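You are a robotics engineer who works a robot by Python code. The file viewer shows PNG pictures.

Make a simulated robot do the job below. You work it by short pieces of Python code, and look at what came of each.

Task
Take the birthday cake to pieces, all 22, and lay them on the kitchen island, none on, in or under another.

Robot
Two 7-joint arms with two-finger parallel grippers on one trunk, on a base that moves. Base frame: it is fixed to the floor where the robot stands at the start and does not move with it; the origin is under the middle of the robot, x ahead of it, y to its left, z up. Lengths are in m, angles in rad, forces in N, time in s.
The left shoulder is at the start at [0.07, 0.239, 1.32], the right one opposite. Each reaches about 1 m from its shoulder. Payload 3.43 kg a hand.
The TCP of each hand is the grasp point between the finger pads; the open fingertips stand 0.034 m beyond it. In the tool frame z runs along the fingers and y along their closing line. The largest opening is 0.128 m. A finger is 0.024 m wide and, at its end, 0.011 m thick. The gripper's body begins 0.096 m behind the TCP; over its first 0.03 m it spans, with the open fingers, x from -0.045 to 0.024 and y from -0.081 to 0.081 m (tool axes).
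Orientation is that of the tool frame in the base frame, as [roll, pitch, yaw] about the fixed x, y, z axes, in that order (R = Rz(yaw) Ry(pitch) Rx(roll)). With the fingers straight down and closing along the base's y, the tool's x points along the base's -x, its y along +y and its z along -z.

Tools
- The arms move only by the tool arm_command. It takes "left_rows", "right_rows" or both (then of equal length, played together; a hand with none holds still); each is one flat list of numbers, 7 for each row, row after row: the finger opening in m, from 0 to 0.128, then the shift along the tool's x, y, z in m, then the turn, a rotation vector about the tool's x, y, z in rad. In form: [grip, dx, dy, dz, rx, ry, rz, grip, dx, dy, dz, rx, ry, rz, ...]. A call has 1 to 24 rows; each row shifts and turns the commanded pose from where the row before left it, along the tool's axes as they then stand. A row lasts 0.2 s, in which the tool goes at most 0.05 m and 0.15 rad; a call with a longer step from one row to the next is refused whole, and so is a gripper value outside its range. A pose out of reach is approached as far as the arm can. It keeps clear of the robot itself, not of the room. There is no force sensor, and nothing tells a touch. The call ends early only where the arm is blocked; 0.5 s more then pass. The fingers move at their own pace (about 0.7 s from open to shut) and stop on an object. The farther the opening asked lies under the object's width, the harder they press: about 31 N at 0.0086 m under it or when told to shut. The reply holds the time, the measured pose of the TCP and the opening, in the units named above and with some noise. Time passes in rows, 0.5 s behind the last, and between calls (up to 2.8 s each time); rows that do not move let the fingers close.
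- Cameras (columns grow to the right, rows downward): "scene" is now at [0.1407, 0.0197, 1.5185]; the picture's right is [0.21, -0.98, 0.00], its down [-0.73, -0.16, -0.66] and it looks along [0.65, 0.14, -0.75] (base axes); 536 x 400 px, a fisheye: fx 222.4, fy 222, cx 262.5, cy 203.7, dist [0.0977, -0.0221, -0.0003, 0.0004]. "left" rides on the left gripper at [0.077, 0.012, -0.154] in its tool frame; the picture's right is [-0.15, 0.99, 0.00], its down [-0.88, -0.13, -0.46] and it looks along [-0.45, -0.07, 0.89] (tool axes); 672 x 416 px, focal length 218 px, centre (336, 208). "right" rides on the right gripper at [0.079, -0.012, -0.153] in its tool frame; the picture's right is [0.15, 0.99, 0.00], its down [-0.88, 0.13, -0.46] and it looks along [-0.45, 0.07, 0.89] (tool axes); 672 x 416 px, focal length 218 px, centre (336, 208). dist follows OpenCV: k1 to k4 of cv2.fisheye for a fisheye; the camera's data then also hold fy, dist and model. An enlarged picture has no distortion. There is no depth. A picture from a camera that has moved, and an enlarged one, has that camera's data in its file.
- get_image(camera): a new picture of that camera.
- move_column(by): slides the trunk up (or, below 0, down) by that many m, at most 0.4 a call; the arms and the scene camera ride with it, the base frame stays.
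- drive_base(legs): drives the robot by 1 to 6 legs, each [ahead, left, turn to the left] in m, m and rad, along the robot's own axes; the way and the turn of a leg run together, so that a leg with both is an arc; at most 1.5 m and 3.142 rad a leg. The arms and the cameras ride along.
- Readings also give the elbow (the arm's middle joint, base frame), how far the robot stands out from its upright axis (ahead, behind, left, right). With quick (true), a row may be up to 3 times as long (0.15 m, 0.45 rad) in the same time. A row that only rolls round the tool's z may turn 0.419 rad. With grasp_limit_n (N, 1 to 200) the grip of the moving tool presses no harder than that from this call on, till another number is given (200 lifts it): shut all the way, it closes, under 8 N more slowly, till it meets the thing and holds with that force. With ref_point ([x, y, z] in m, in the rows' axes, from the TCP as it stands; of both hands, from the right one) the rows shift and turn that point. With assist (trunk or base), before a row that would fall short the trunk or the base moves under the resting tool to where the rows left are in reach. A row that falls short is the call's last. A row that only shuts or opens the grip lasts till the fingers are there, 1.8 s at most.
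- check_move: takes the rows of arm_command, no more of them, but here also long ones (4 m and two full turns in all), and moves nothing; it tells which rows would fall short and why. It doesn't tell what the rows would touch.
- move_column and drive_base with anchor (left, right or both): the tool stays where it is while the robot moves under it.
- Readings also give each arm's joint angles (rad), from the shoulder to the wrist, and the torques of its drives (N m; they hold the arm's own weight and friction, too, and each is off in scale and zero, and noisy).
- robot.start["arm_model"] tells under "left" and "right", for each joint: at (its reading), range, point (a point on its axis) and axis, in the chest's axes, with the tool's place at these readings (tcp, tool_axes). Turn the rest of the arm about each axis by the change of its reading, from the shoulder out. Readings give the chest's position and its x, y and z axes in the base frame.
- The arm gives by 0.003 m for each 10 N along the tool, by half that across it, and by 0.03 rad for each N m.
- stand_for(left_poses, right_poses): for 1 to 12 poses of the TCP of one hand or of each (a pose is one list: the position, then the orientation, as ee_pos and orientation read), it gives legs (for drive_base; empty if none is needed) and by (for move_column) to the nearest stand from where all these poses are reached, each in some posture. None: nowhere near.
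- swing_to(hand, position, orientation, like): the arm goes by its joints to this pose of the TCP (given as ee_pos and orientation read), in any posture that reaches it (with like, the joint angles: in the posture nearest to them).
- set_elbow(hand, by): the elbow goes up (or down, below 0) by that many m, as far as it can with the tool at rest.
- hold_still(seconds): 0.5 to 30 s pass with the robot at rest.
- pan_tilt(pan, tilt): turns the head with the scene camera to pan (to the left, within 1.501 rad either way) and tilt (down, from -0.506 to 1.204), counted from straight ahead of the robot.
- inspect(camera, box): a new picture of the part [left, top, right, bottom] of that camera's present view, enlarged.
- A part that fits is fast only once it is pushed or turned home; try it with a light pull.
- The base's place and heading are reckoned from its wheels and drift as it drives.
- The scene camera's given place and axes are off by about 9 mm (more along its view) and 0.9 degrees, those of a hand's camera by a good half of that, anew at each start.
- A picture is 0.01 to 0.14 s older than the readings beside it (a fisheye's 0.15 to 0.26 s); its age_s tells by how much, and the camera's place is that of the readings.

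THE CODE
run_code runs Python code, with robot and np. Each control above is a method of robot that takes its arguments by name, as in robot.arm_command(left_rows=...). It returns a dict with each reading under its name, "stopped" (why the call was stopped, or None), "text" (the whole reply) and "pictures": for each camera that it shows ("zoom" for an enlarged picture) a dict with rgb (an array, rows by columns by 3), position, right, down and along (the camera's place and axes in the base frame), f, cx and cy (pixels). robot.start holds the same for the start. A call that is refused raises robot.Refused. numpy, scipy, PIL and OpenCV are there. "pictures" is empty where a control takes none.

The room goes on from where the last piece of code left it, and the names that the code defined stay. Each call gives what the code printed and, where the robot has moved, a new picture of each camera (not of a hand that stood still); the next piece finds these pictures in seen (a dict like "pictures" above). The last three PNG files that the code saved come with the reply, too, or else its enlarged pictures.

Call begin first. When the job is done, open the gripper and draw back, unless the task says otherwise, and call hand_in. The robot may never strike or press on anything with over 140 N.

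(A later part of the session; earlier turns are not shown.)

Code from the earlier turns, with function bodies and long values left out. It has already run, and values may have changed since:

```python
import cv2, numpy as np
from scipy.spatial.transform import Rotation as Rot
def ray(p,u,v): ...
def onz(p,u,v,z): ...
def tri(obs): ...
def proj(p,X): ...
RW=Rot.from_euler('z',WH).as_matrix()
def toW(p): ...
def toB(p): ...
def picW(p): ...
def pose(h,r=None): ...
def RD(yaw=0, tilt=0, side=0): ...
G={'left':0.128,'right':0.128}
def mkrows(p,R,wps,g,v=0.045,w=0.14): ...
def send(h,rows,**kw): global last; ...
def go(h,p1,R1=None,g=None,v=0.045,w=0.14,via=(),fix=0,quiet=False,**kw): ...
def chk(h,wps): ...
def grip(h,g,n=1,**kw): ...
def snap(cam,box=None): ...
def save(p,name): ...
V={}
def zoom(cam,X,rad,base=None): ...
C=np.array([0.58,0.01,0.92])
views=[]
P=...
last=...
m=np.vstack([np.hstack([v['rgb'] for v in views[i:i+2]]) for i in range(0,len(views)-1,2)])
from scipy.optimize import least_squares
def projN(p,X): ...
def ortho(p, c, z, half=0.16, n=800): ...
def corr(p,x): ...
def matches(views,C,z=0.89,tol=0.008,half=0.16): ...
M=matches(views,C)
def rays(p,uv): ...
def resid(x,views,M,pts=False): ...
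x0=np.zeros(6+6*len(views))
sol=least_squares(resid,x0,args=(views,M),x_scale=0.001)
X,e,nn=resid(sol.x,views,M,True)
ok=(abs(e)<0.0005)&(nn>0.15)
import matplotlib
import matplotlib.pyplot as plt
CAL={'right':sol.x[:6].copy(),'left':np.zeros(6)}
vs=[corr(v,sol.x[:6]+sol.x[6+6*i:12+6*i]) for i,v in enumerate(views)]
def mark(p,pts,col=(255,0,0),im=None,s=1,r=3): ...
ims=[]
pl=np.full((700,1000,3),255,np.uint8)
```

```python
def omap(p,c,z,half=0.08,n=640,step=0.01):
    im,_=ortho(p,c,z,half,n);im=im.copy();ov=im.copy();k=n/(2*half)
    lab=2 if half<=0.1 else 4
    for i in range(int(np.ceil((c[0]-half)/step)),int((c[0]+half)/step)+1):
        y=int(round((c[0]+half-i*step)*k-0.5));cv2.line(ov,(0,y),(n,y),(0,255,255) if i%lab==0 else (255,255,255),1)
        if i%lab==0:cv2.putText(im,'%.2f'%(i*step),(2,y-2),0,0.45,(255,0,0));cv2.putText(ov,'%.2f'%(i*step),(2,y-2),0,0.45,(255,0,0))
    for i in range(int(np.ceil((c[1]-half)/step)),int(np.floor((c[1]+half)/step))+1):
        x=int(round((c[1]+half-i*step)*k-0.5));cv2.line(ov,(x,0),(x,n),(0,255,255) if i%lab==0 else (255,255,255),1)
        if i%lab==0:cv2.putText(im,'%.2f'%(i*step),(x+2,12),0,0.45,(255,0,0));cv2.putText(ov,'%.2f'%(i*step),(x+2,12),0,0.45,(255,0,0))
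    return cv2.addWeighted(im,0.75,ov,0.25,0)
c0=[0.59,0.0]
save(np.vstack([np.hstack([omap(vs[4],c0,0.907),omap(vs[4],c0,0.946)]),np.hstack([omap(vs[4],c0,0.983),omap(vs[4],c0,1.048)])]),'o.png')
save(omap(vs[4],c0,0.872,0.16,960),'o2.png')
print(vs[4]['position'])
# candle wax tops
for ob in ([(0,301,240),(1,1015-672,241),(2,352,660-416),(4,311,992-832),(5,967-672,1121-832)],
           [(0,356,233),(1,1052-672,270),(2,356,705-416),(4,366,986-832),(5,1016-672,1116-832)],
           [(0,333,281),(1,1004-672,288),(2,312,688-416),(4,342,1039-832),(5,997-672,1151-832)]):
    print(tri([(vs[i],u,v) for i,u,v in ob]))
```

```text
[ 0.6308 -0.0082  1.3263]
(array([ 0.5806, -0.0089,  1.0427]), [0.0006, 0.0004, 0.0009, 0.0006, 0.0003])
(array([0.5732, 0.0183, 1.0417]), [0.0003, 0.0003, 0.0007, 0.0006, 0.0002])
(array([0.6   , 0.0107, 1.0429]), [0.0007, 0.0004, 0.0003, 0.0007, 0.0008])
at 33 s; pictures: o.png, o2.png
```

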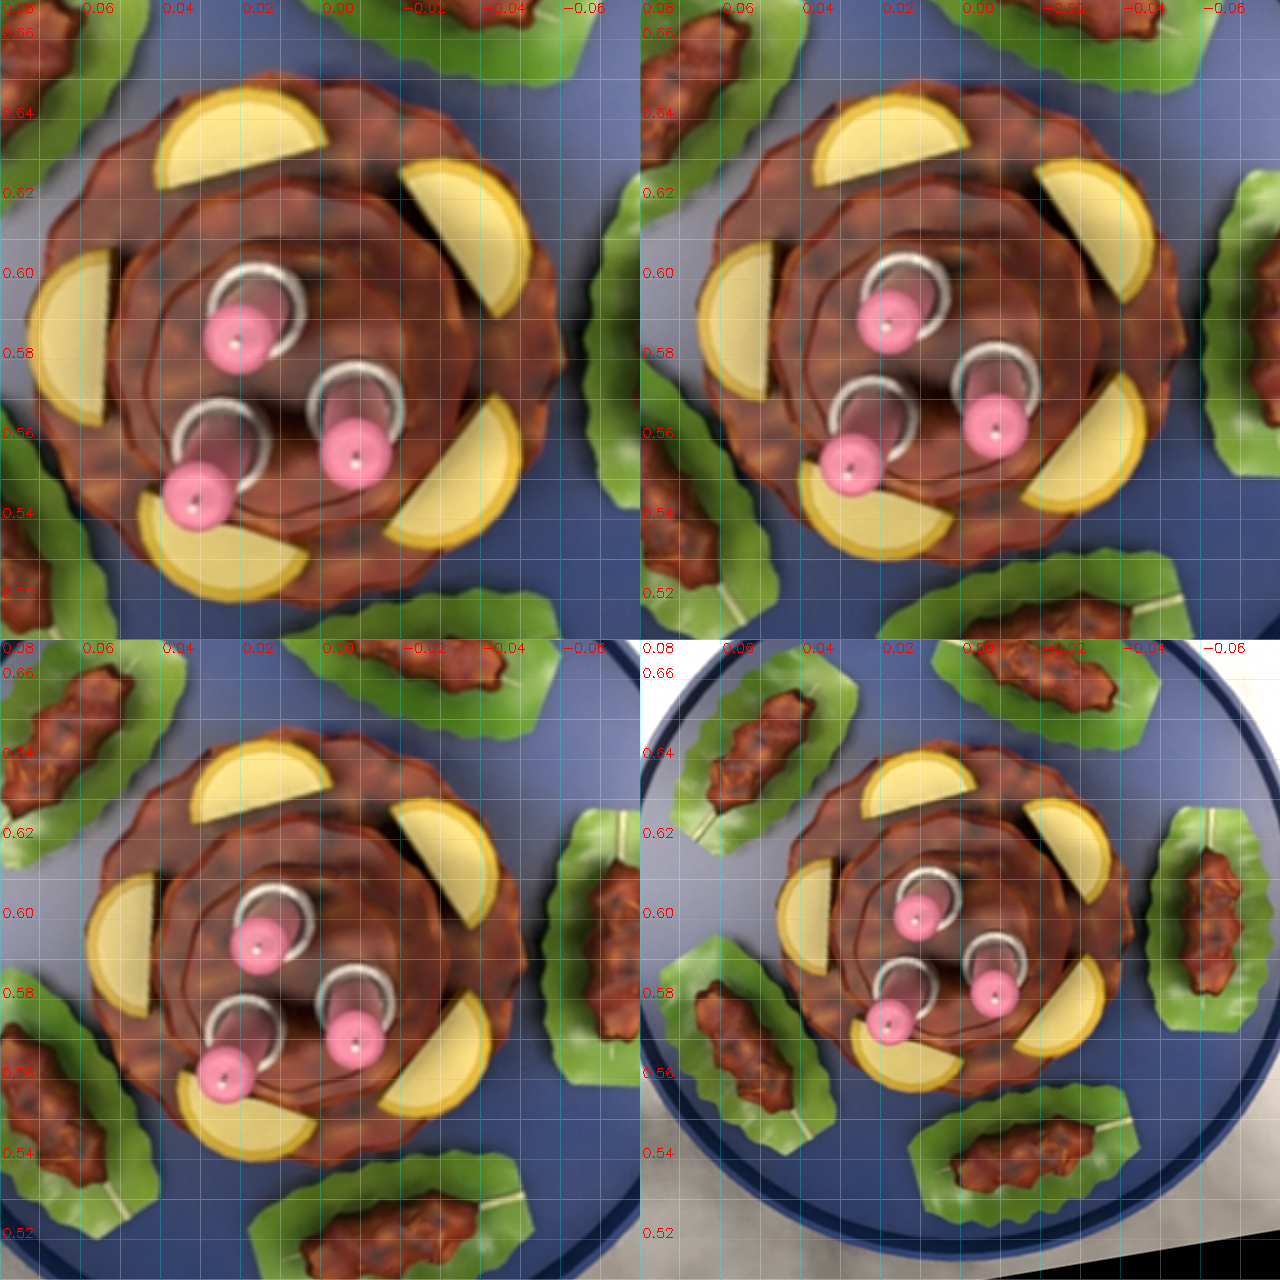

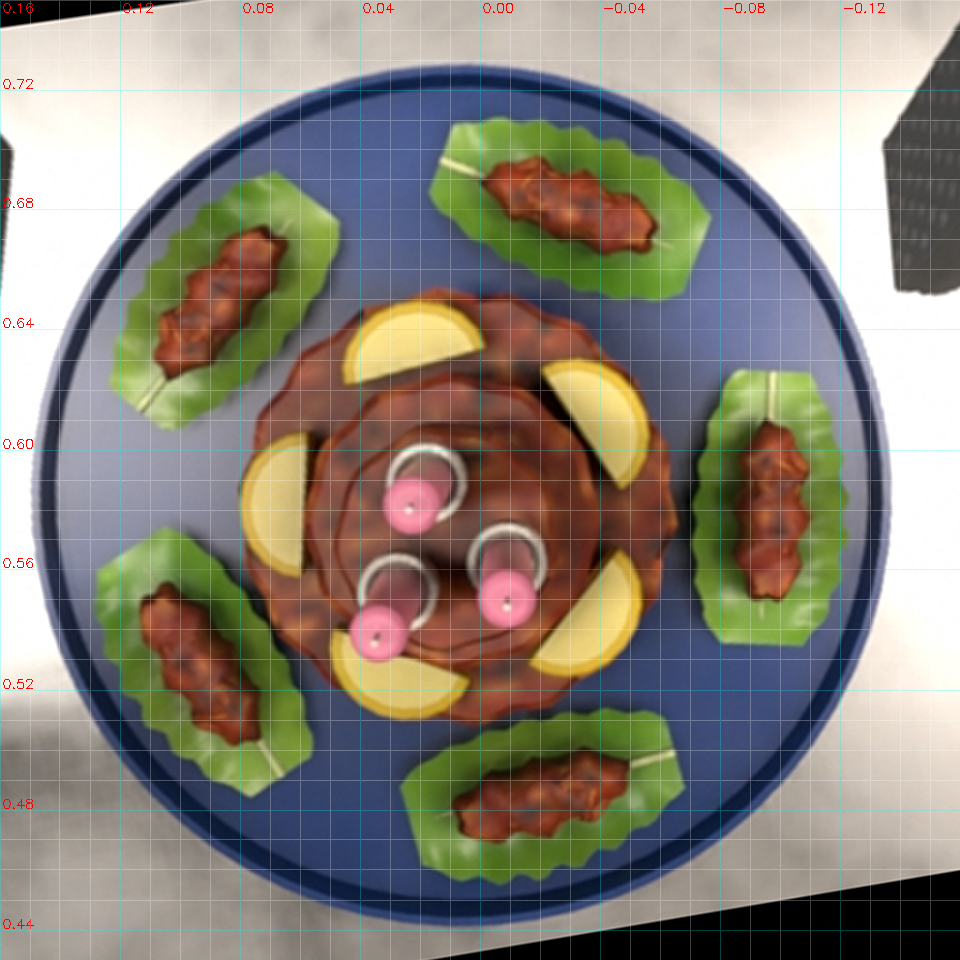

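```python
TIP=0.034
go('right',[0.55,-0.32,1.0],RD(0),g=0.02,via=[([0.55,-0.32,1.15],RD(0))])
go('right',[0.55,-0.32,0.872+TIP],RD(0),v=0.025,fix=1)
z0=pose('right')[0][2];zc=z0
for i in range(14):
    d=0.002 if i<5 else 0.001
    send('right',[[0.02,0,0,d,0,0,0]]);zc-=d
    p,R=pose('right');print('%.4f %.4f lag %.4f'%(zc-TIP,p[2]-TIP,p[2]-zc),last['right_joint torques'])
    if p[2]-zc>0.0018:break
go('right',[0.55,-0.32,0.98],RD(0),v=0.025)
```

```text
right at [ 0.5518 -0.3223  1.0006] err 0.0030 0.006 grip 0.0195
right at [ 0.5514 -0.3193  0.9081] err 0.0026 0.004 grip 0.0195
0.8721 0.8724 lag 0.0003 [21.33, -1.37, 8.16, 2.16, 0.31, 0.02, 0.22]
0.8701 0.8687 lag -0.0014 [20.97, -1.71, 7.69, 2.19, 0.15, -0.01, 0.25]
0.8681 0.8681 lag 0.0000 [21.19, -1.33, 7.71, 2.21, 0.2, -0.01, 0.22]
0.8661 0.8660 lag -0.0001 [21.06, -1.45, 7.7, 2.0, 0.2, 0.0, 0.22]
0.8641 0.8638 lag -0.0003 [21.14, -1.49, 7.97, 2.08, 0.17, -0.02, 0.31]
0.8631 0.8630 lag -0.0001 [21.03, -1.77, 7.87, 2.1, 0.2, 0.0, 0.22]
0.8621 0.8625 lag 0.0004 [21.1, -1.67, 7.85, 2.06, 0.24, 0.04, 0.26]
0.8611 0.8605 lag -0.0006 [21.01, -1.57, 8.12, 2.35, 0.2, -0.01, 0.28]
0.8601 0.8601 lag 0.0000 [20.69, -1.26, 7.72, 1.85, 0.21, 0.11, 0.25]
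0.8591 0.8601 lag 0.0010 [20.58, -0.65, 7.64, 2.21, 0.23, 0.06, 0.26]
0.8581 0.8600 lag 0.0019 [19.36, -0.89, 6.88, 1.86, 0.14, 0.18, 0.25]
right at [ 0.5507 -0.3209  0.9771] err 0.0031 0.006 grip 0.02
at 45 s; pictures: scene, right
```

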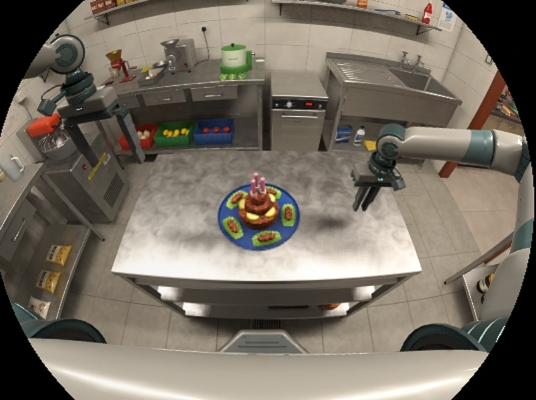

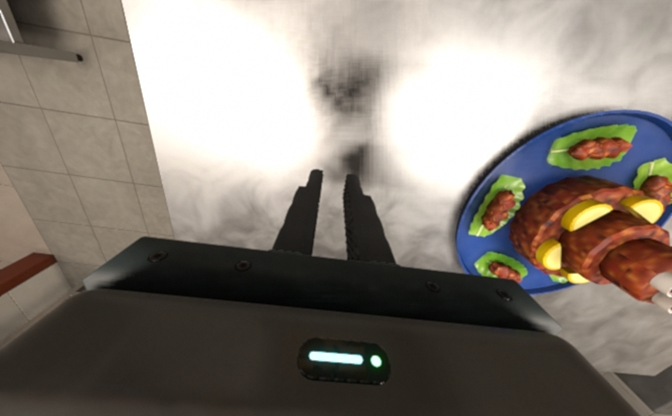

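```python
ZT=0.860
CMD={}
def meas(h,n=3):
    global last
    ps=[];Rs=[]
    for i in range(n):
        last=robot.hold_still(seconds=0.5);p,R=pose(h);ps.append(p);Rs.append(R)
    return np.mean(ps,0),Rot.from_matrix(np.array(Rs)).mean().as_matrix()
def sync(h,n=3): CMD[h]=meas(h,n); return CMD[h]
def go(h,p1,R1=None,g=None,v=0.045,w=0.14,via=(),fix=0,quiet=False,tol=0.015,**kw):
    if g is not None:G[h]=g
    p,R=CMD[h]; R1=R if R1 is None else R1; p1=np.array(p1,float)
    ok=send(h,mkrows(p,R,list(via)+[(p1,R1)],G[h],v,w),**kw);CMD[h]=(p1,R1)
    p,R=pose(h)
    for k in range(fix):
        if not ok:break
        p,R=meas(h)
        if np.linalg.norm(p-p1)<0.0006 and Rot.from_matrix(R.T@R1).magnitude()<0.005:break
        if np.linalg.norm(p-p1)>tol:break
        ok=send(h,mkrows(p,R,[(p1,R1)],G[h],v,w));p,R=pose(h)
    e=np.linalg.norm(p-p1);a=Rot.from_matrix(R.T@R1).magnitude()
    if not quiet or e>0.004 or a>0.02: print(h,'at',p,'err %.4f %.3f'%(e,a),'grip',last[h+'_grip_width'])
    if not ok or e>tol or a>0.08:
        print(last['text']);sync(h); raise RuntimeError('move failed')
    return ok
def rel(h,d,**kw): return go(h,CMD[h][0]+np.array(d),**kw)
def chk(h,wps):
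    p,R=CMD[h]
    rows=mkrows(p,R,wps,G[h],v=0.2,w=0.6)
    return robot.check_move(**{h+'_rows':[float(x) for r in rows[:24] for x in r]})['text']
def csnap(h,box=None): return corr(snap(h,box),CAL[h])
def czoom(h,X,rad):
    p=csnap(h);c=proj(p,X);d=np.linalg.norm(np.array(X)-p['position']);s=max(p['f']*rad/d,20)
    return csnap(h,[max(0,c[0]-s),max(0,c[1]-s),min(672,c[0]+s),min(416,c[1]+s)])
sync('right');sync('left')
def hd(yaw): return np.array([np.cos(np.radians(yaw)),np.sin(np.radians(yaw)),0])
CAND={'A':[0.5806,-0.0089],'B':[0.5732,0.0183],'C':[0.6000,0.0107]}
def cpick(k,yaw):
    R=RD(yaw,45);corner=np.r_[CAND[k],1.023]+0.0065*hd(yaw)
    return corner-R@np.array([-0.012,0,TIP]),R
def cplace(xy,yaw,h=0.001):
    R=RD(yaw,-45);return np.r_[xy,ZT+h]-R@np.array([-0.012,0,TIP]),R
up=np.array([0,0,1.])
for k,yaw,xy in(('A',76,(0.66,-0.42)),('B',10,(0.56,-0.42)),('C',10,(0.46,-0.42))):
    p,R=cpick(k,yaw)
    for y2 in(90,0,-90):
        q,Q=cplace(xy,y2)
        print(k,y2,chk('right',[([0.55,-0.3,1.12],RD(0)),(p+0.07*up,R),(p,R),(p+0.07*up,R),([0.55,-0.3,1.1],RD(y2/2)),(q+0.1*up,Q),(q,Q)]))
```

```text
A 90 every row is in reach
A 0 right hand would fall short: row 11, 12 (row 11: joint 6 at its end (1 is at the shoulder); short by 0.023 m and 0.087 rad; no clear posture reaches the last pose from here; it does with the base 0.1 m ahead and 0.0 to the left and the trunk moved by -0.15; with assist the robot looks for a place from which the rows are in reach)
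A -90 every row is in reach
B 90 every row is in reach
B 0 every row is in reach
B -90 every row is in reach
C 90 every row is in reach
C 0 every row is in reach
C -90 every row is in reach
at 48 s; pictures: scene
```

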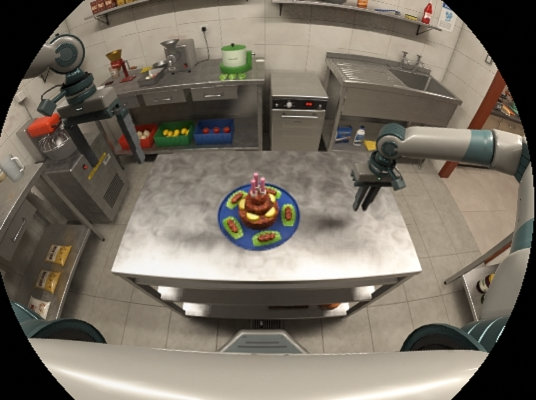

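```python
pc=csnap('right');print('edge',onz(pc,123,2,ZT),onz(pc,172,236,ZT))
p,R=cpick('A',76)
pre=p-0.035*hd(76)+0.01*up
go('right',pre+0.04*up-0.03*hd(76),R,g=0.032,via=[([0.55,-0.3,1.12],RD(0))])
go('right',pre,R,v=0.02,fix=1)
z=czoom('right',np.r_[CAND['A'],1.02],0.05)
save(mark(z,[np.r_[CAND[k],1.0425] for k in CAND]),'z.png')
```

```text
edge [ 0.4311 -0.5397  0.86  ] [ 0.6997 -0.5447  0.86  ]
right at [ 0.5562 -0.0994  1.0899] err 0.0035 0.007 grip 0.032
right at [ 0.5651 -0.0691  1.0482] err 0.0013 0.003 grip 0.032
at 55 s; pictures: scene, right, z.png
```

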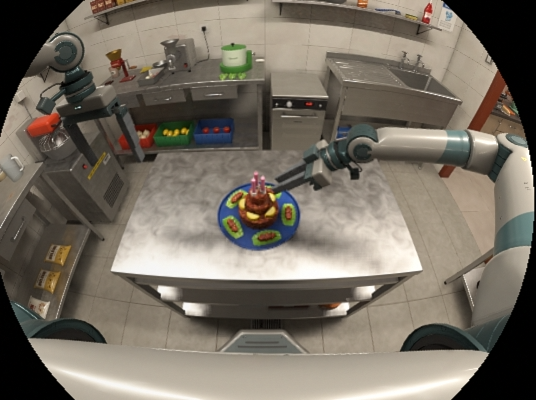

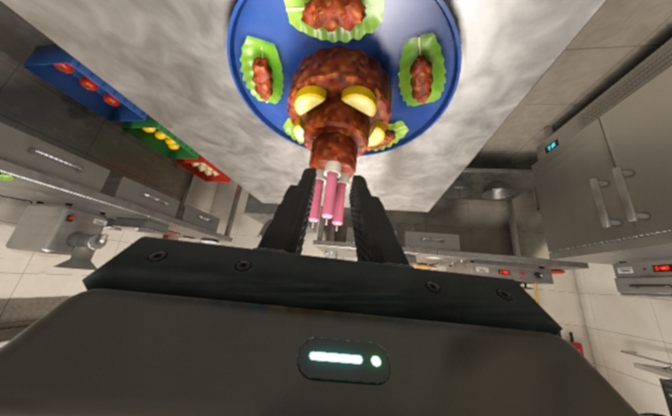

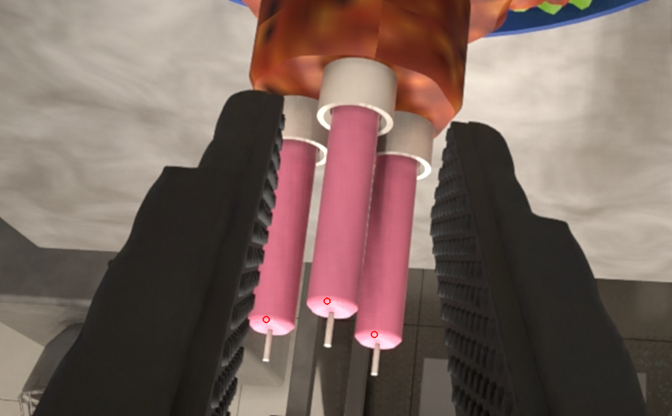

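```python
p,R=cpick('A',76)
go('right',p,R,v=0.012,fix=1)
print(grip('right',0.0,n=2,grasp_limit_n=10))
z1=czoom('right',np.r_[CAND['A'],1.01],0.05)
rel('right',[0,0,0.008],v=0.004)
z2=czoom('right',np.r_[CAND['A'],1.01],0.05)
save(np.hstack([z1['rgb'],z2['rgb']]),'z.png')
```

```text
right at [ 0.5742 -0.035   1.0374] err 0.0015 0.003 grip 0.032
0.011
right at [ 0.5747 -0.0345  1.0458] err 0.0009 0.001 grip 0.011
at 63 s; pictures: scene, right, z.png
```

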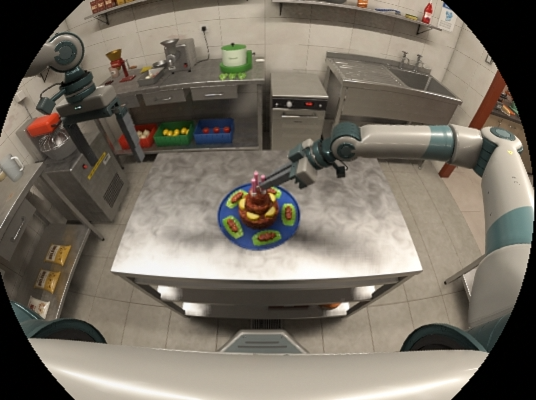

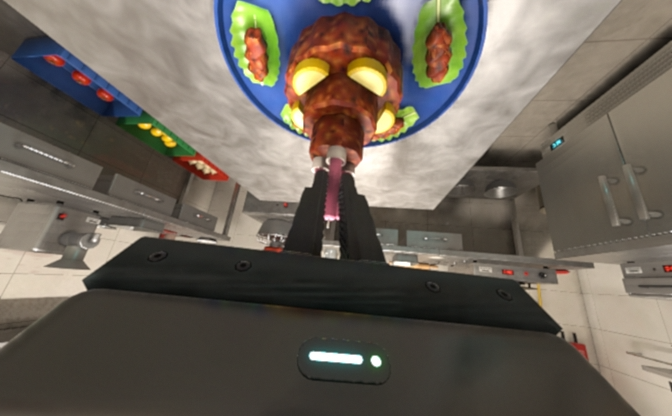

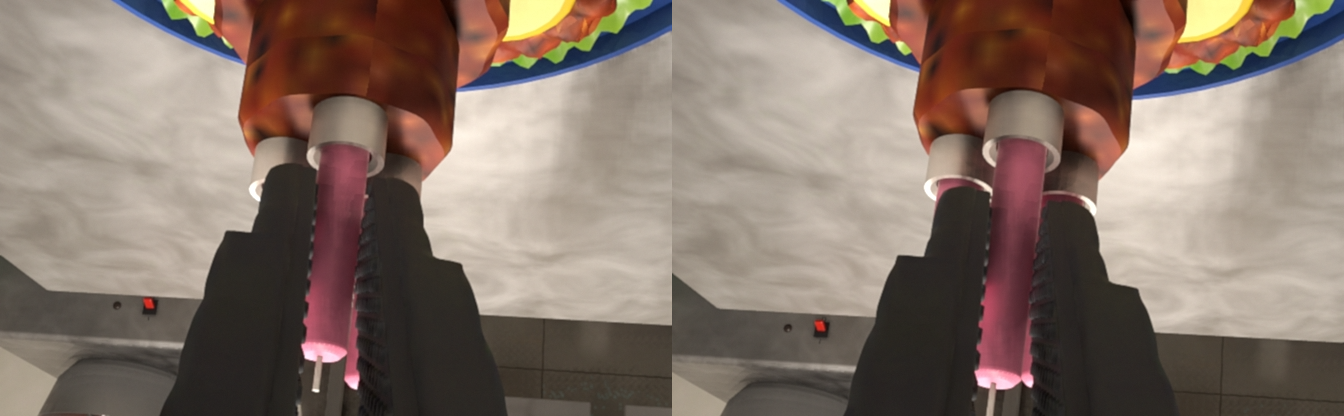

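```python
rel('right',[0,0,0.025],v=0.008)
rel('right',[0,0,0.05],v=0.025)
z1=csnap('right',[280,130,390,250])
q,Q=cplace((0.66,-0.44),90)
go('right',q+0.03*up,Q,via=[([0.62,-0.3,1.1],RD(85,10)),(q+0.1*up,Q)],v=0.035,fix=1)
z2=csnap('right',[280,130,390,250])
z3=snap('scene',[345,165,425,245])
save(np.hstack([z1['rgb'],z2['rgb']]),'z.png');save(z3,'s.png')
```

```text
right at [ 0.5747 -0.0351  1.0699] err 0.0020 0.001 grip 0.011
right at [ 0.5759 -0.0339  1.1211] err 0.0016 0.001 grip 0.011
right at [ 0.6609 -0.4253  0.9249] err 0.0019 0.005 grip 0.011
at 71 s; pictures: scene, right, z.png, s.png
```

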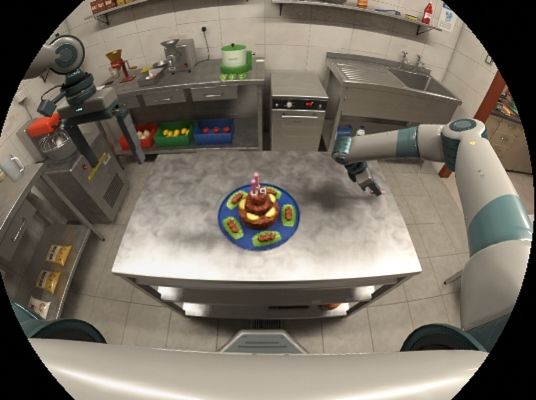

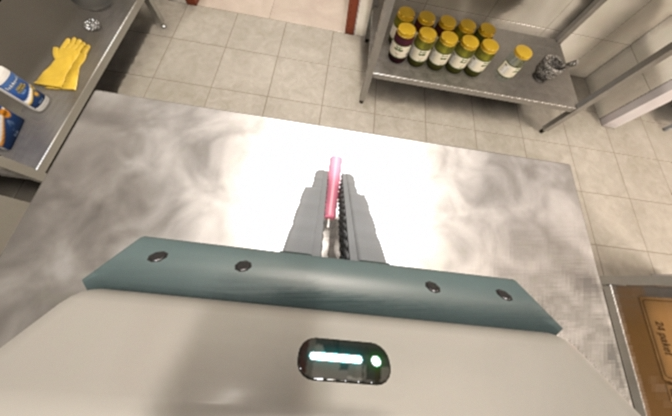

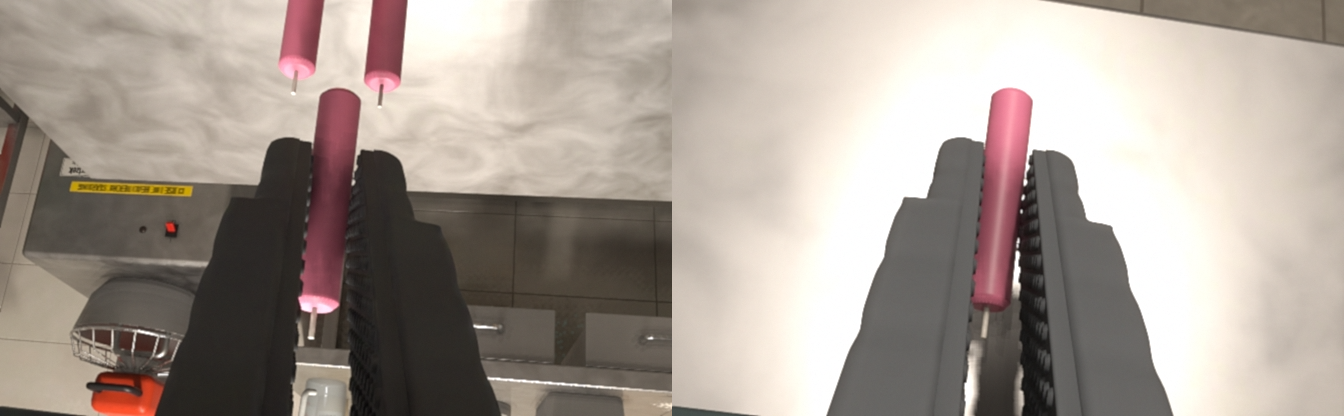

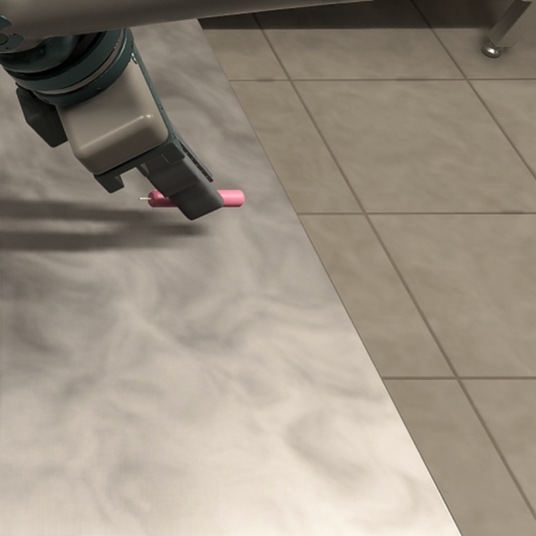

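```python
q,Q=cplace((0.66,-0.44),90,h=0.0003)
go('right',q+0.006*up,Q,v=0.012,fix=1)
go('right',q,Q,v=0.003)
print(meas('right')[0],q)
grip('right',0.016,n=3);grip('right',0.03,n=3)
z1=csnap('right',[280,130,390,250])
rel('right',[0,0,0.05],v=0.015)
z2=snap('scene',[345,165,425,245])
last=robot.hold_still(seconds=3)
z3=snap('scene',[345,165,425,245])
save(z1,'z.png');save(np.hstack([z2['rgb'],z3['rgb']]),'s.png')
```

```text
right at [ 0.6611 -0.4246  0.8976] err 0.0017 0.004 grip 0.011
right at [ 0.6614 -0.4248  0.8923] err 0.0015 0.005 grip 0.011
[ 0.6615 -0.4248  0.8923] [ 0.66   -0.4244  0.8928]
right at [ 0.662  -0.4246  0.9421] err 0.0021 0.008 grip 0.03
at 83 s; pictures: scene, right, z.png, s.png
```

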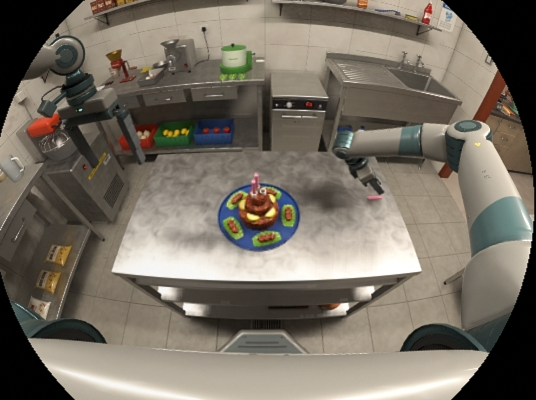

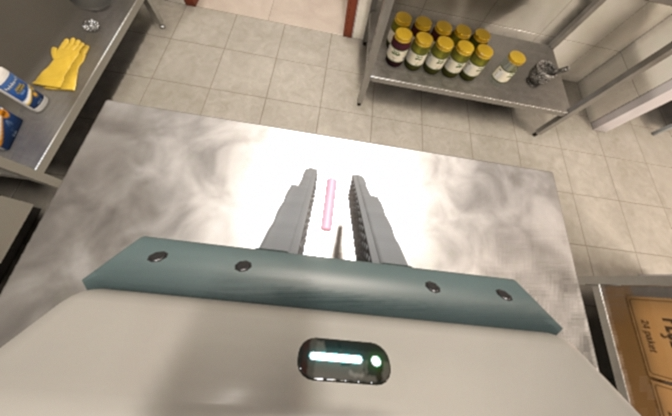

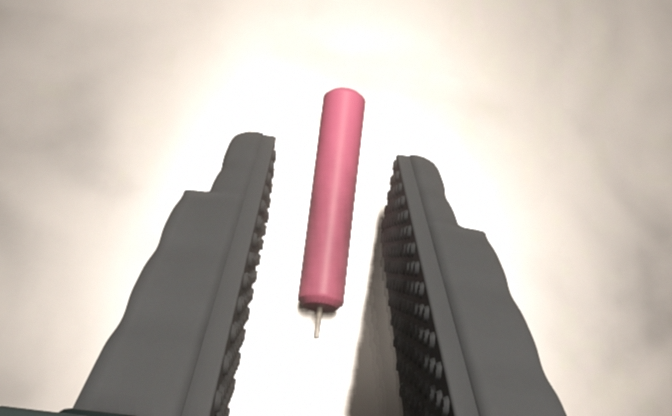

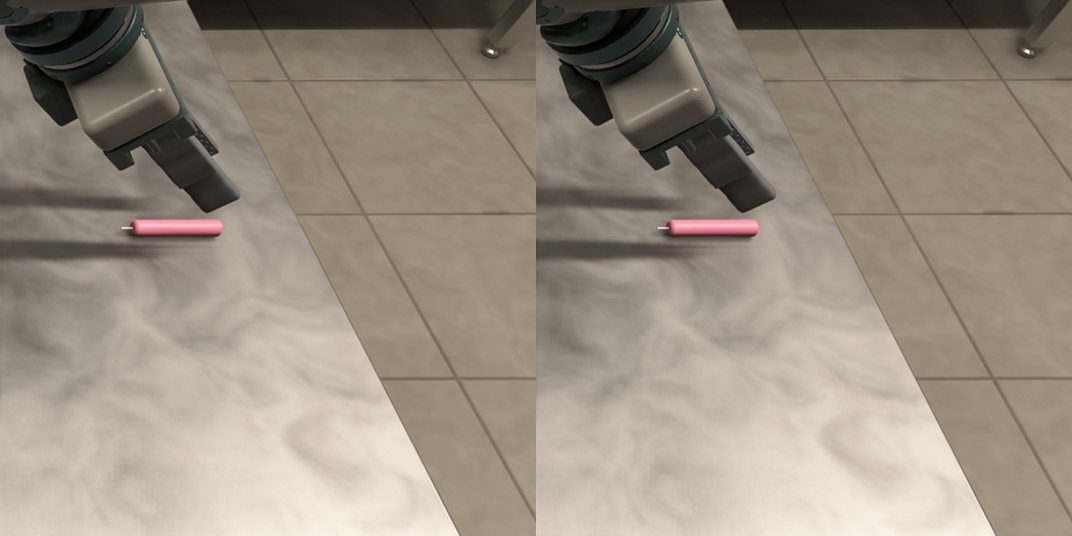

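```python
def candle_pre(k,yaw):
    p,R=cpick(k,yaw)
    pre=p-0.035*hd(yaw)+0.01*up
    rel('right',[0,0,0.08],quiet=True)
    go('right',pre+0.04*up-0.02*hd(yaw),R,g=0.032,via=[([0.55,-0.28,1.14],RD(45,0))],quiet=True)
    go('right',pre,R,v=0.02,fix=1)
    z=czoom('right',np.r_[CAND[k],1.02],0.05)
    save(mark(z,[np.r_[CAND[k],1.0445] for k in CAND]),'z.png')
candle_pre('B',10)
```

```text
right at [0.5148 0.0072 1.0466] err 0.0026 0.004 grip 0.0323
at 91 s; pictures: scene, right, z.png
```

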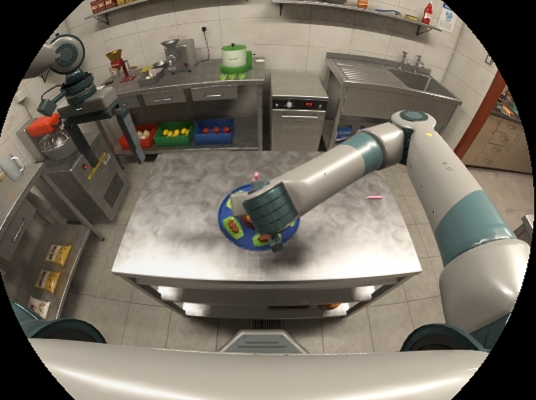

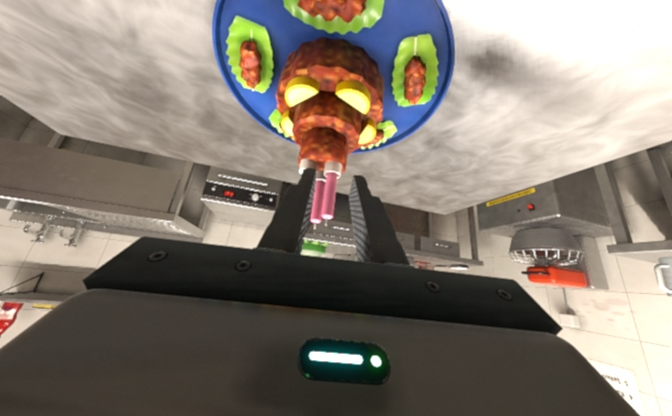

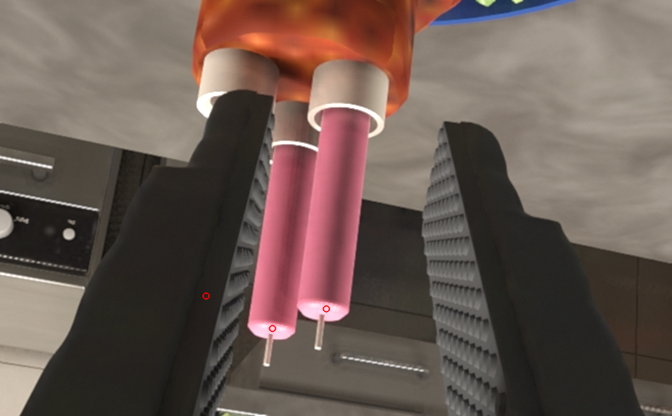

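```python
def candle_take(k,yaw,xy):
    p,R=cpick(k,yaw)
    go('right',p,R,v=0.012,fix=1)
    w=grip('right',0.0,n=2,grasp_limit_n=10);print('w',w)
    assert 0.008<w<0.014
    rel('right',[0,0,0.02],v=0.005,quiet=True)
    rel('right',[0,0,0.06],v=0.025,quiet=True)
    z1=csnap('right',[280,130,390,250])
    q,Q=cplace(xy,90,h=0.0003)
    go('right',q+0.03*up,Q,via=[([0.57,-0.3,1.1],RD(60,10)),(q+0.1*up,Q)],v=0.035,fix=1)
    assert last['right_grip_width']>0.008
    go('right',q+0.006*up,Q,v=0.012,fix=1)
    go('right',q,Q,v=0.003)
    grip('right',0.016,n=3);grip('right',0.03,n=3)
    z2=csnap('right',[280,130,390,250])
    rel('right',[0,0,0.05],v=0.015)
    save(np.hstack([z1['rgb'],z2['rgb']]),'z.png')
candle_take('B',10,(0.58,-0.44))
```

```text
right at [0.5465 0.0144 1.0382] err 0.0013 0.002 grip 0.0323
w 0.0106
right at [ 0.5805 -0.4259  0.9224] err 0.0016 0.001 grip 0.0106
right at [ 0.5792 -0.426   0.8974] err 0.0023 0.001 grip 0.0106
right at [ 0.5794 -0.4254  0.8934] err 0.0013 0.001 grip 0.0106
right at [ 0.5789 -0.4259  0.9425] err 0.0018 0.003 grip 0.0299
at 113 s; pictures: scene, right, z.png
```

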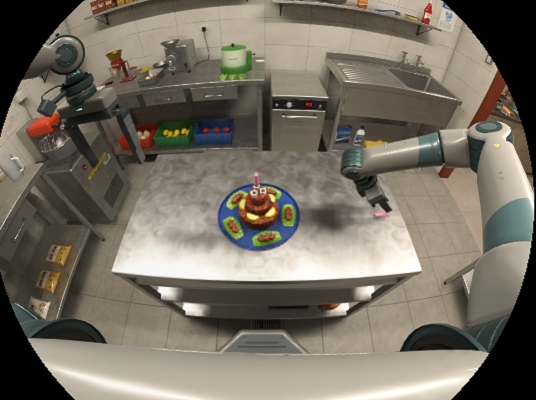

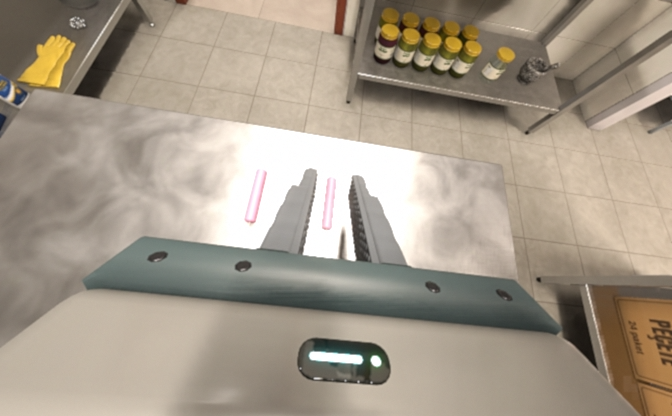

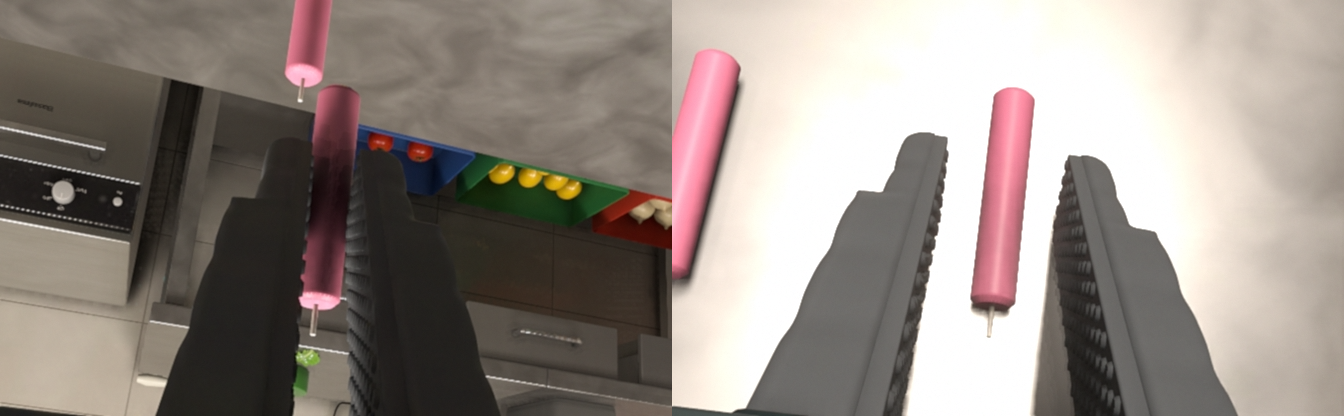

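```python
candle_pre('C',60)
```

```text
right at [ 0.5572 -0.0622  1.0922] err 0.0051 0.009 grip 0.0322
right at [ 0.5694 -0.0421  1.0486] err 0.0001 0.007 grip 0.0322
at 121 s; pictures: scene, right, z.png
```

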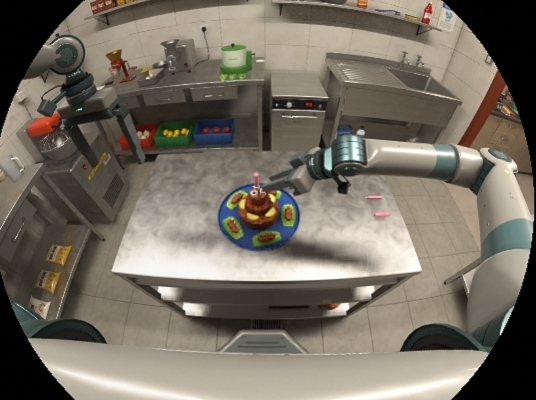

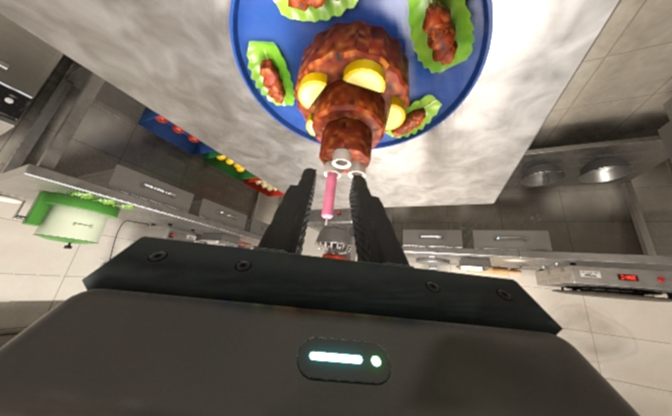

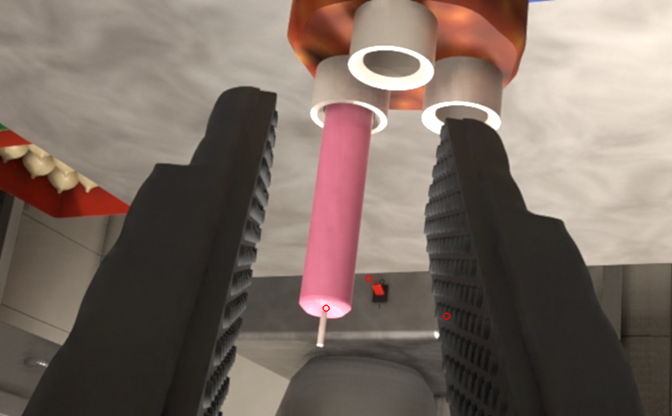

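```python
candle_take('C',60,(0.50,-0.44))
rel('right',[0,0,0.08],quiet=True)
go('right',[0.585,0.006,1.07],RD(0),g=0.09,via=[([0.55,-0.28,1.1],RD(45,0))],fix=1)
z=czoom('right',[0.585,0.006,0.96],0.085)
save(z,'z2.png');save(np.hstack([omap(z,c0,0.984),omap(z,c0,0.947)]),'o.png')
```

```text
right at [ 0.5879 -0.0141  1.0381] err 0.0025 0.009 grip 0.0322
w 0.0108
right at [ 0.5006 -0.4238  0.9214] err 0.0017 0.004 grip 0.0108
right at [ 0.5009 -0.424   0.8989] err 0.0010 0.004 grip 0.0108
right at [ 0.5001 -0.4248  0.8926] err 0.0005 0.001 grip 0.0108
right at [ 0.4991 -0.4238  0.9419] err 0.0015 0.001 grip 0.0298
right at [0.5858 0.0043 1.0707] err 0.0020 0.005 grip 0.0895
at 150 s; pictures: scene, right, z.png, z2.png, o.png
```

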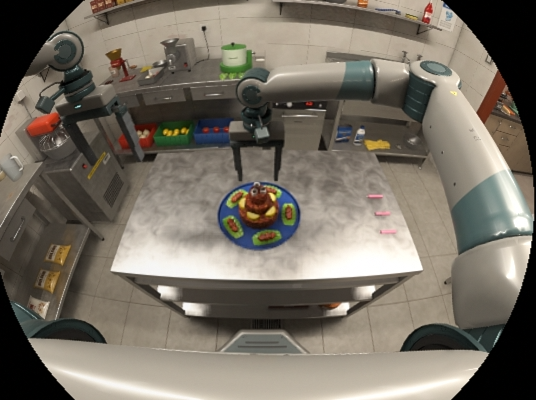

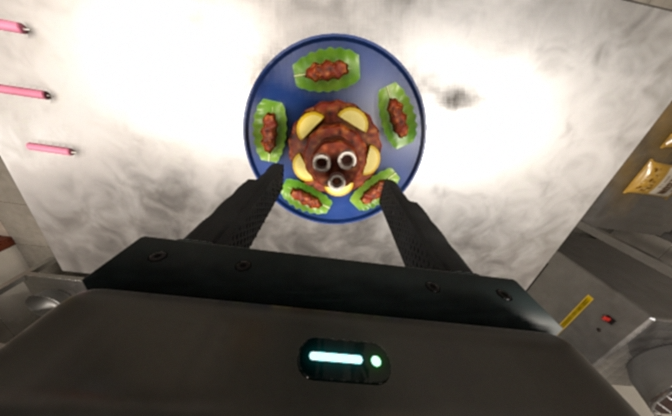

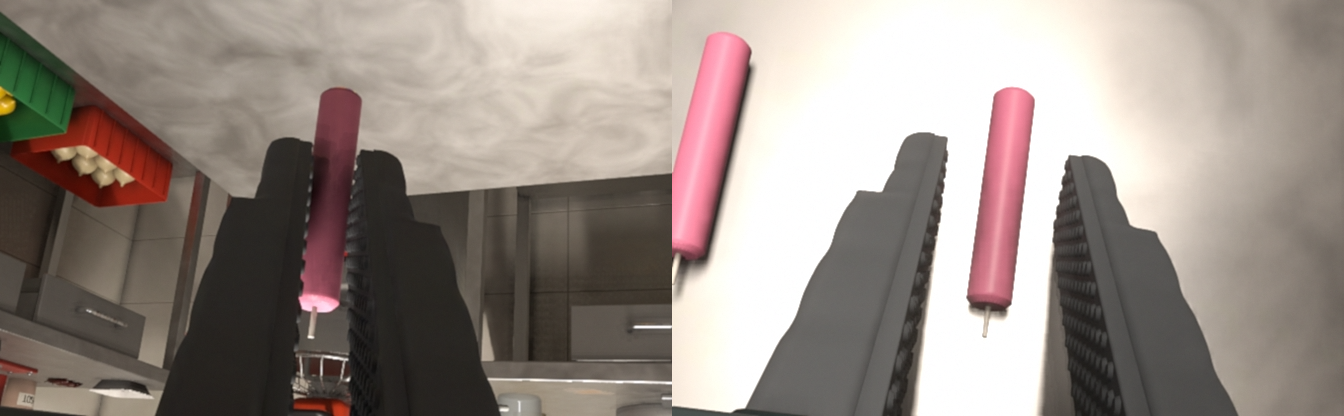

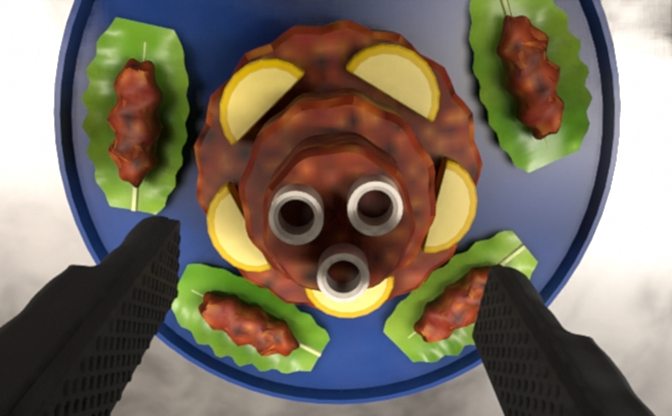

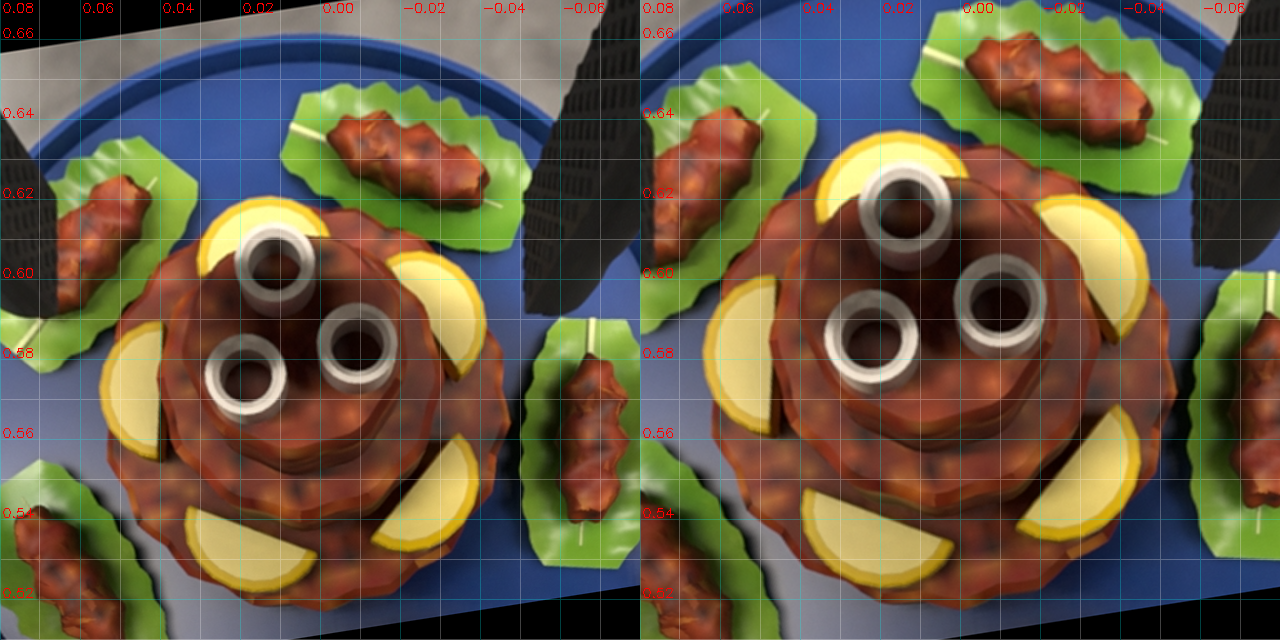

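```python
go('right',[0.52,-0.33,1.15],RD(0),via=[([0.585,0.0,1.12],RD(0))])
sync('left')
for tgt in([0.585,0.006,0.99],[0.64,0.02,0.94],[0.61,-0.04,0.94],[0.72,0.42,0.90],[0.44,0.42,0.9]):
    print(tgt,chk('left',[(np.array(tgt)+0.12*up,RD(0)),(tgt,RD(0))]))
print(last['right_joint angles'],last['left_joint angles'])
```

```text
right at [ 0.5224 -0.3338  1.15  ] err 0.0045 0.002 grip 0.0895
[0.585, 0.006, 0.99] left hand would fall short: row 2, 3 (row 2: joint 1, 2 at its end (1 is at the shoulder); short by 0.149 m and 0.0 rad; another posture of the arm reaches the last pose; with assist the robot looks for a place from which the rows are in reach)
[0.64, 0.02, 0.94] left hand would fall short: row 2, 3 (row 2: joint 1, 2 at its end (1 is at the shoulder); short by 0.174 m and 0.0 rad; another posture of the arm reaches the last pose; with assist the robot looks for a place from which the rows are in reach)
[0.61, -0.04, 0.94] left hand would fall short: row 2, 3, 4 (row 2: joint 1, 2 at its end (1 is at the shoulder); short by 0.072 m and 0.0 rad; another posture of the arm reaches the last pose; with assist the robot looks for a place from which the rows are in reach)
[0.72, 0.42, 0.9] left hand would fall short: row 2, 3 (row 2: joint 1, 2 at its end (1 is at the shoulder); short by 0.019 m and 0.0 rad; another posture of the arm reaches the last pose; with assist the robot looks for a place from which the rows are in reach)
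[0.44, 0.42, 0.9] every row is in reach
[1.861, 1.052, -1.756, 2.046, 1.726, -1.564, 0.979] [-0.511, 2.347, 0.515, 2.042, 2.129, -1.175, 0.752]
at 155 s; pictures: scene, right
```

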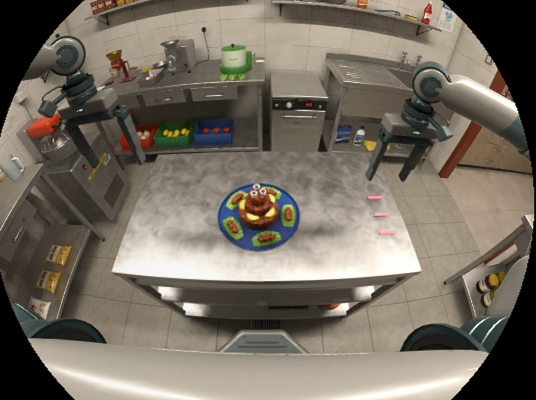

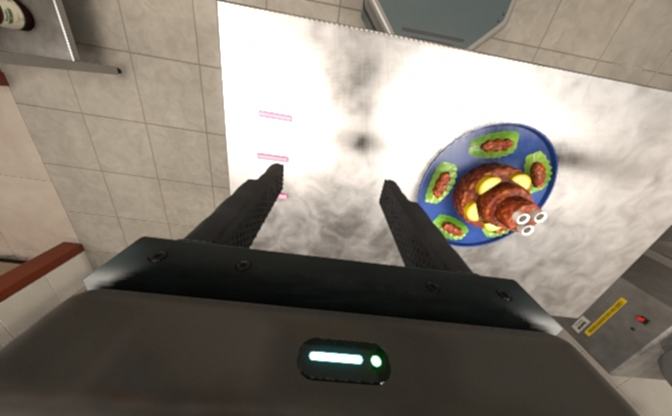

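```python
def swing(h,p,R,like):
    global last
    last=robot.swing_to(hand=h,position=[float(x) for x in toB(p)],orientation=[float(x) for x in Rot.from_matrix(RW@R).as_euler('xyz')],like=like)
    print(last['stopped'],last[h+'_joint angles'],toW(last[h+'_elbow']));print(sync(h)[0])
try: swing('left',[0.52,0.33,1.23],RD(0),[1.95,1.05,-1.8,2.05,1.75,-1.5,1.0])
except robot.Refused as e: print(e)
for tgt in([0.585,0.006,0.99],[0.64,0.02,0.94],[0.61,-0.04,0.94],[0.72,0.42,0.90],[0.44,0.42,0.9]):
    print(tgt,chk('left',[(np.array(tgt)+0.12*up,RD(0)),(tgt,RD(0))]))
```

```text
None [1.993, 1.018, -1.702, 1.988, 1.862, -1.688, 0.969] [0.2993 0.5897 1.4195]
[0.5193 0.3303 1.2293]
[0.585, 0.006, 0.99] every row is in reach
[0.64, 0.02, 0.94] every row is in reach
[0.61, -0.04, 0.94] every row is in reach
[0.72, 0.42, 0.9] every row is in reach
[0.44, 0.42, 0.9] every row is in reach
at 164 s; pictures: scene, left
```

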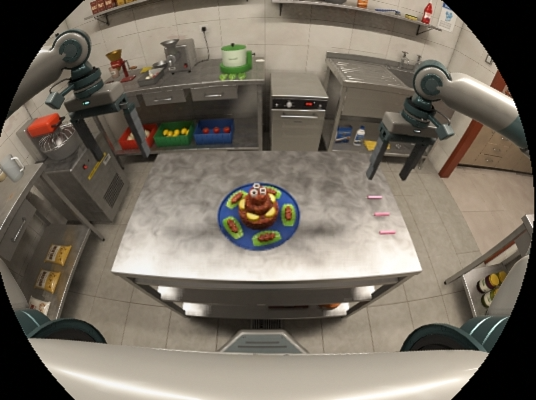

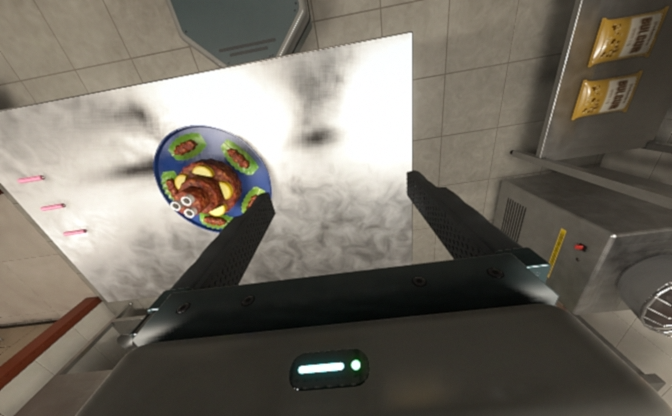

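```python
viewsL=[]
P=[([0.56,0.06,1.12],RD(0)),([0.60,0.06,1.11],RD(-45)),([0.62,0.04,1.12],RD(-90)),([0.66,0.0,1.12],RD(0,-15)),([0.52,0.0,1.10],RD(0,15)),([0.58,-0.05,1.12],RD(45)),([0.58,-0.02,1.12],RD(90)),([0.585,0.006,1.08],RD(0))]
for p,R in P:
    t=chk('left',[(p,R)])
    if 'every row' not in t: print('skip',p,t);continue
    go('left',p,R,quiet=True)
    pm,Rm=meas('left',1)
    viewsL.append(zoom('left',C,0.16))
ML=matches(viewsL,C);print(len(ML))
solL=least_squares(resid,np.zeros(6+6*len(viewsL)),args=(viewsL,ML),x_scale=0.001)
print(solL.x[:6],np.sqrt(np.diag(np.linalg.inv(solL.jac.T@solL.jac)))[:6])
CAL['left']=solL.x[:6].copy()
XL,e,nn=resid(solL.x,viewsL,ML,True);okL=(abs(e)<0.0005)&(nn>0.15)
pl=np.full((700,1000,3),255,np.uint8)
for XX,col in((X[ok],(255,0,0)),(XL[okL],(0,0,0))):
  for x in XX:
    rr=np.hypot(x[0]-0.585,x[1]-0.006);cv2.circle(pl,(int(rr*6000),int(700-(x[2]-0.85)*4500)),2,col,-1)
for zz in np.arange(0.85,1.0,0.01):
    y=int(700-(zz-0.85)*4500);cv2.line(pl,(0,y),(1000,y),(200,200,255));cv2.putText(pl,'%.2f'%zz,(950,y),0,0.4,(0,0,255))
save(pl,'p.png')
ims=[]
for box,sg in(([225,170,305,250],-1),([370,140,450,220],1)):
    z=snap('left',box);zc=corr(z,CAL['left'])
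    pts=[z['tcp']+z['R']@np.array([x,sg*y,zz]) for x in(-.012,.012) for y in(.064,.075) for zz in(.034,)]
    im=mark(zc,pts,(255,0,0));im=mark(z,pts,(0,255,0),im);ims.append(im)
save(np.hstack(ims),'f.png')
z=czoom('left',[0.585,0.006,0.96],0.085)
save(np.hstack([omap(z,c0,0.997),omap(z,c0,0.921)]),'o.png')
```

```text
787
[ 0.0017 -0.001   0.0005  0.0013  0.0088  0.0038] [0.001  0.0007 0.0026 0.0012 0.002  0.0046]
at 185 s; pictures: scene, left, p.png, f.png, o.png
```

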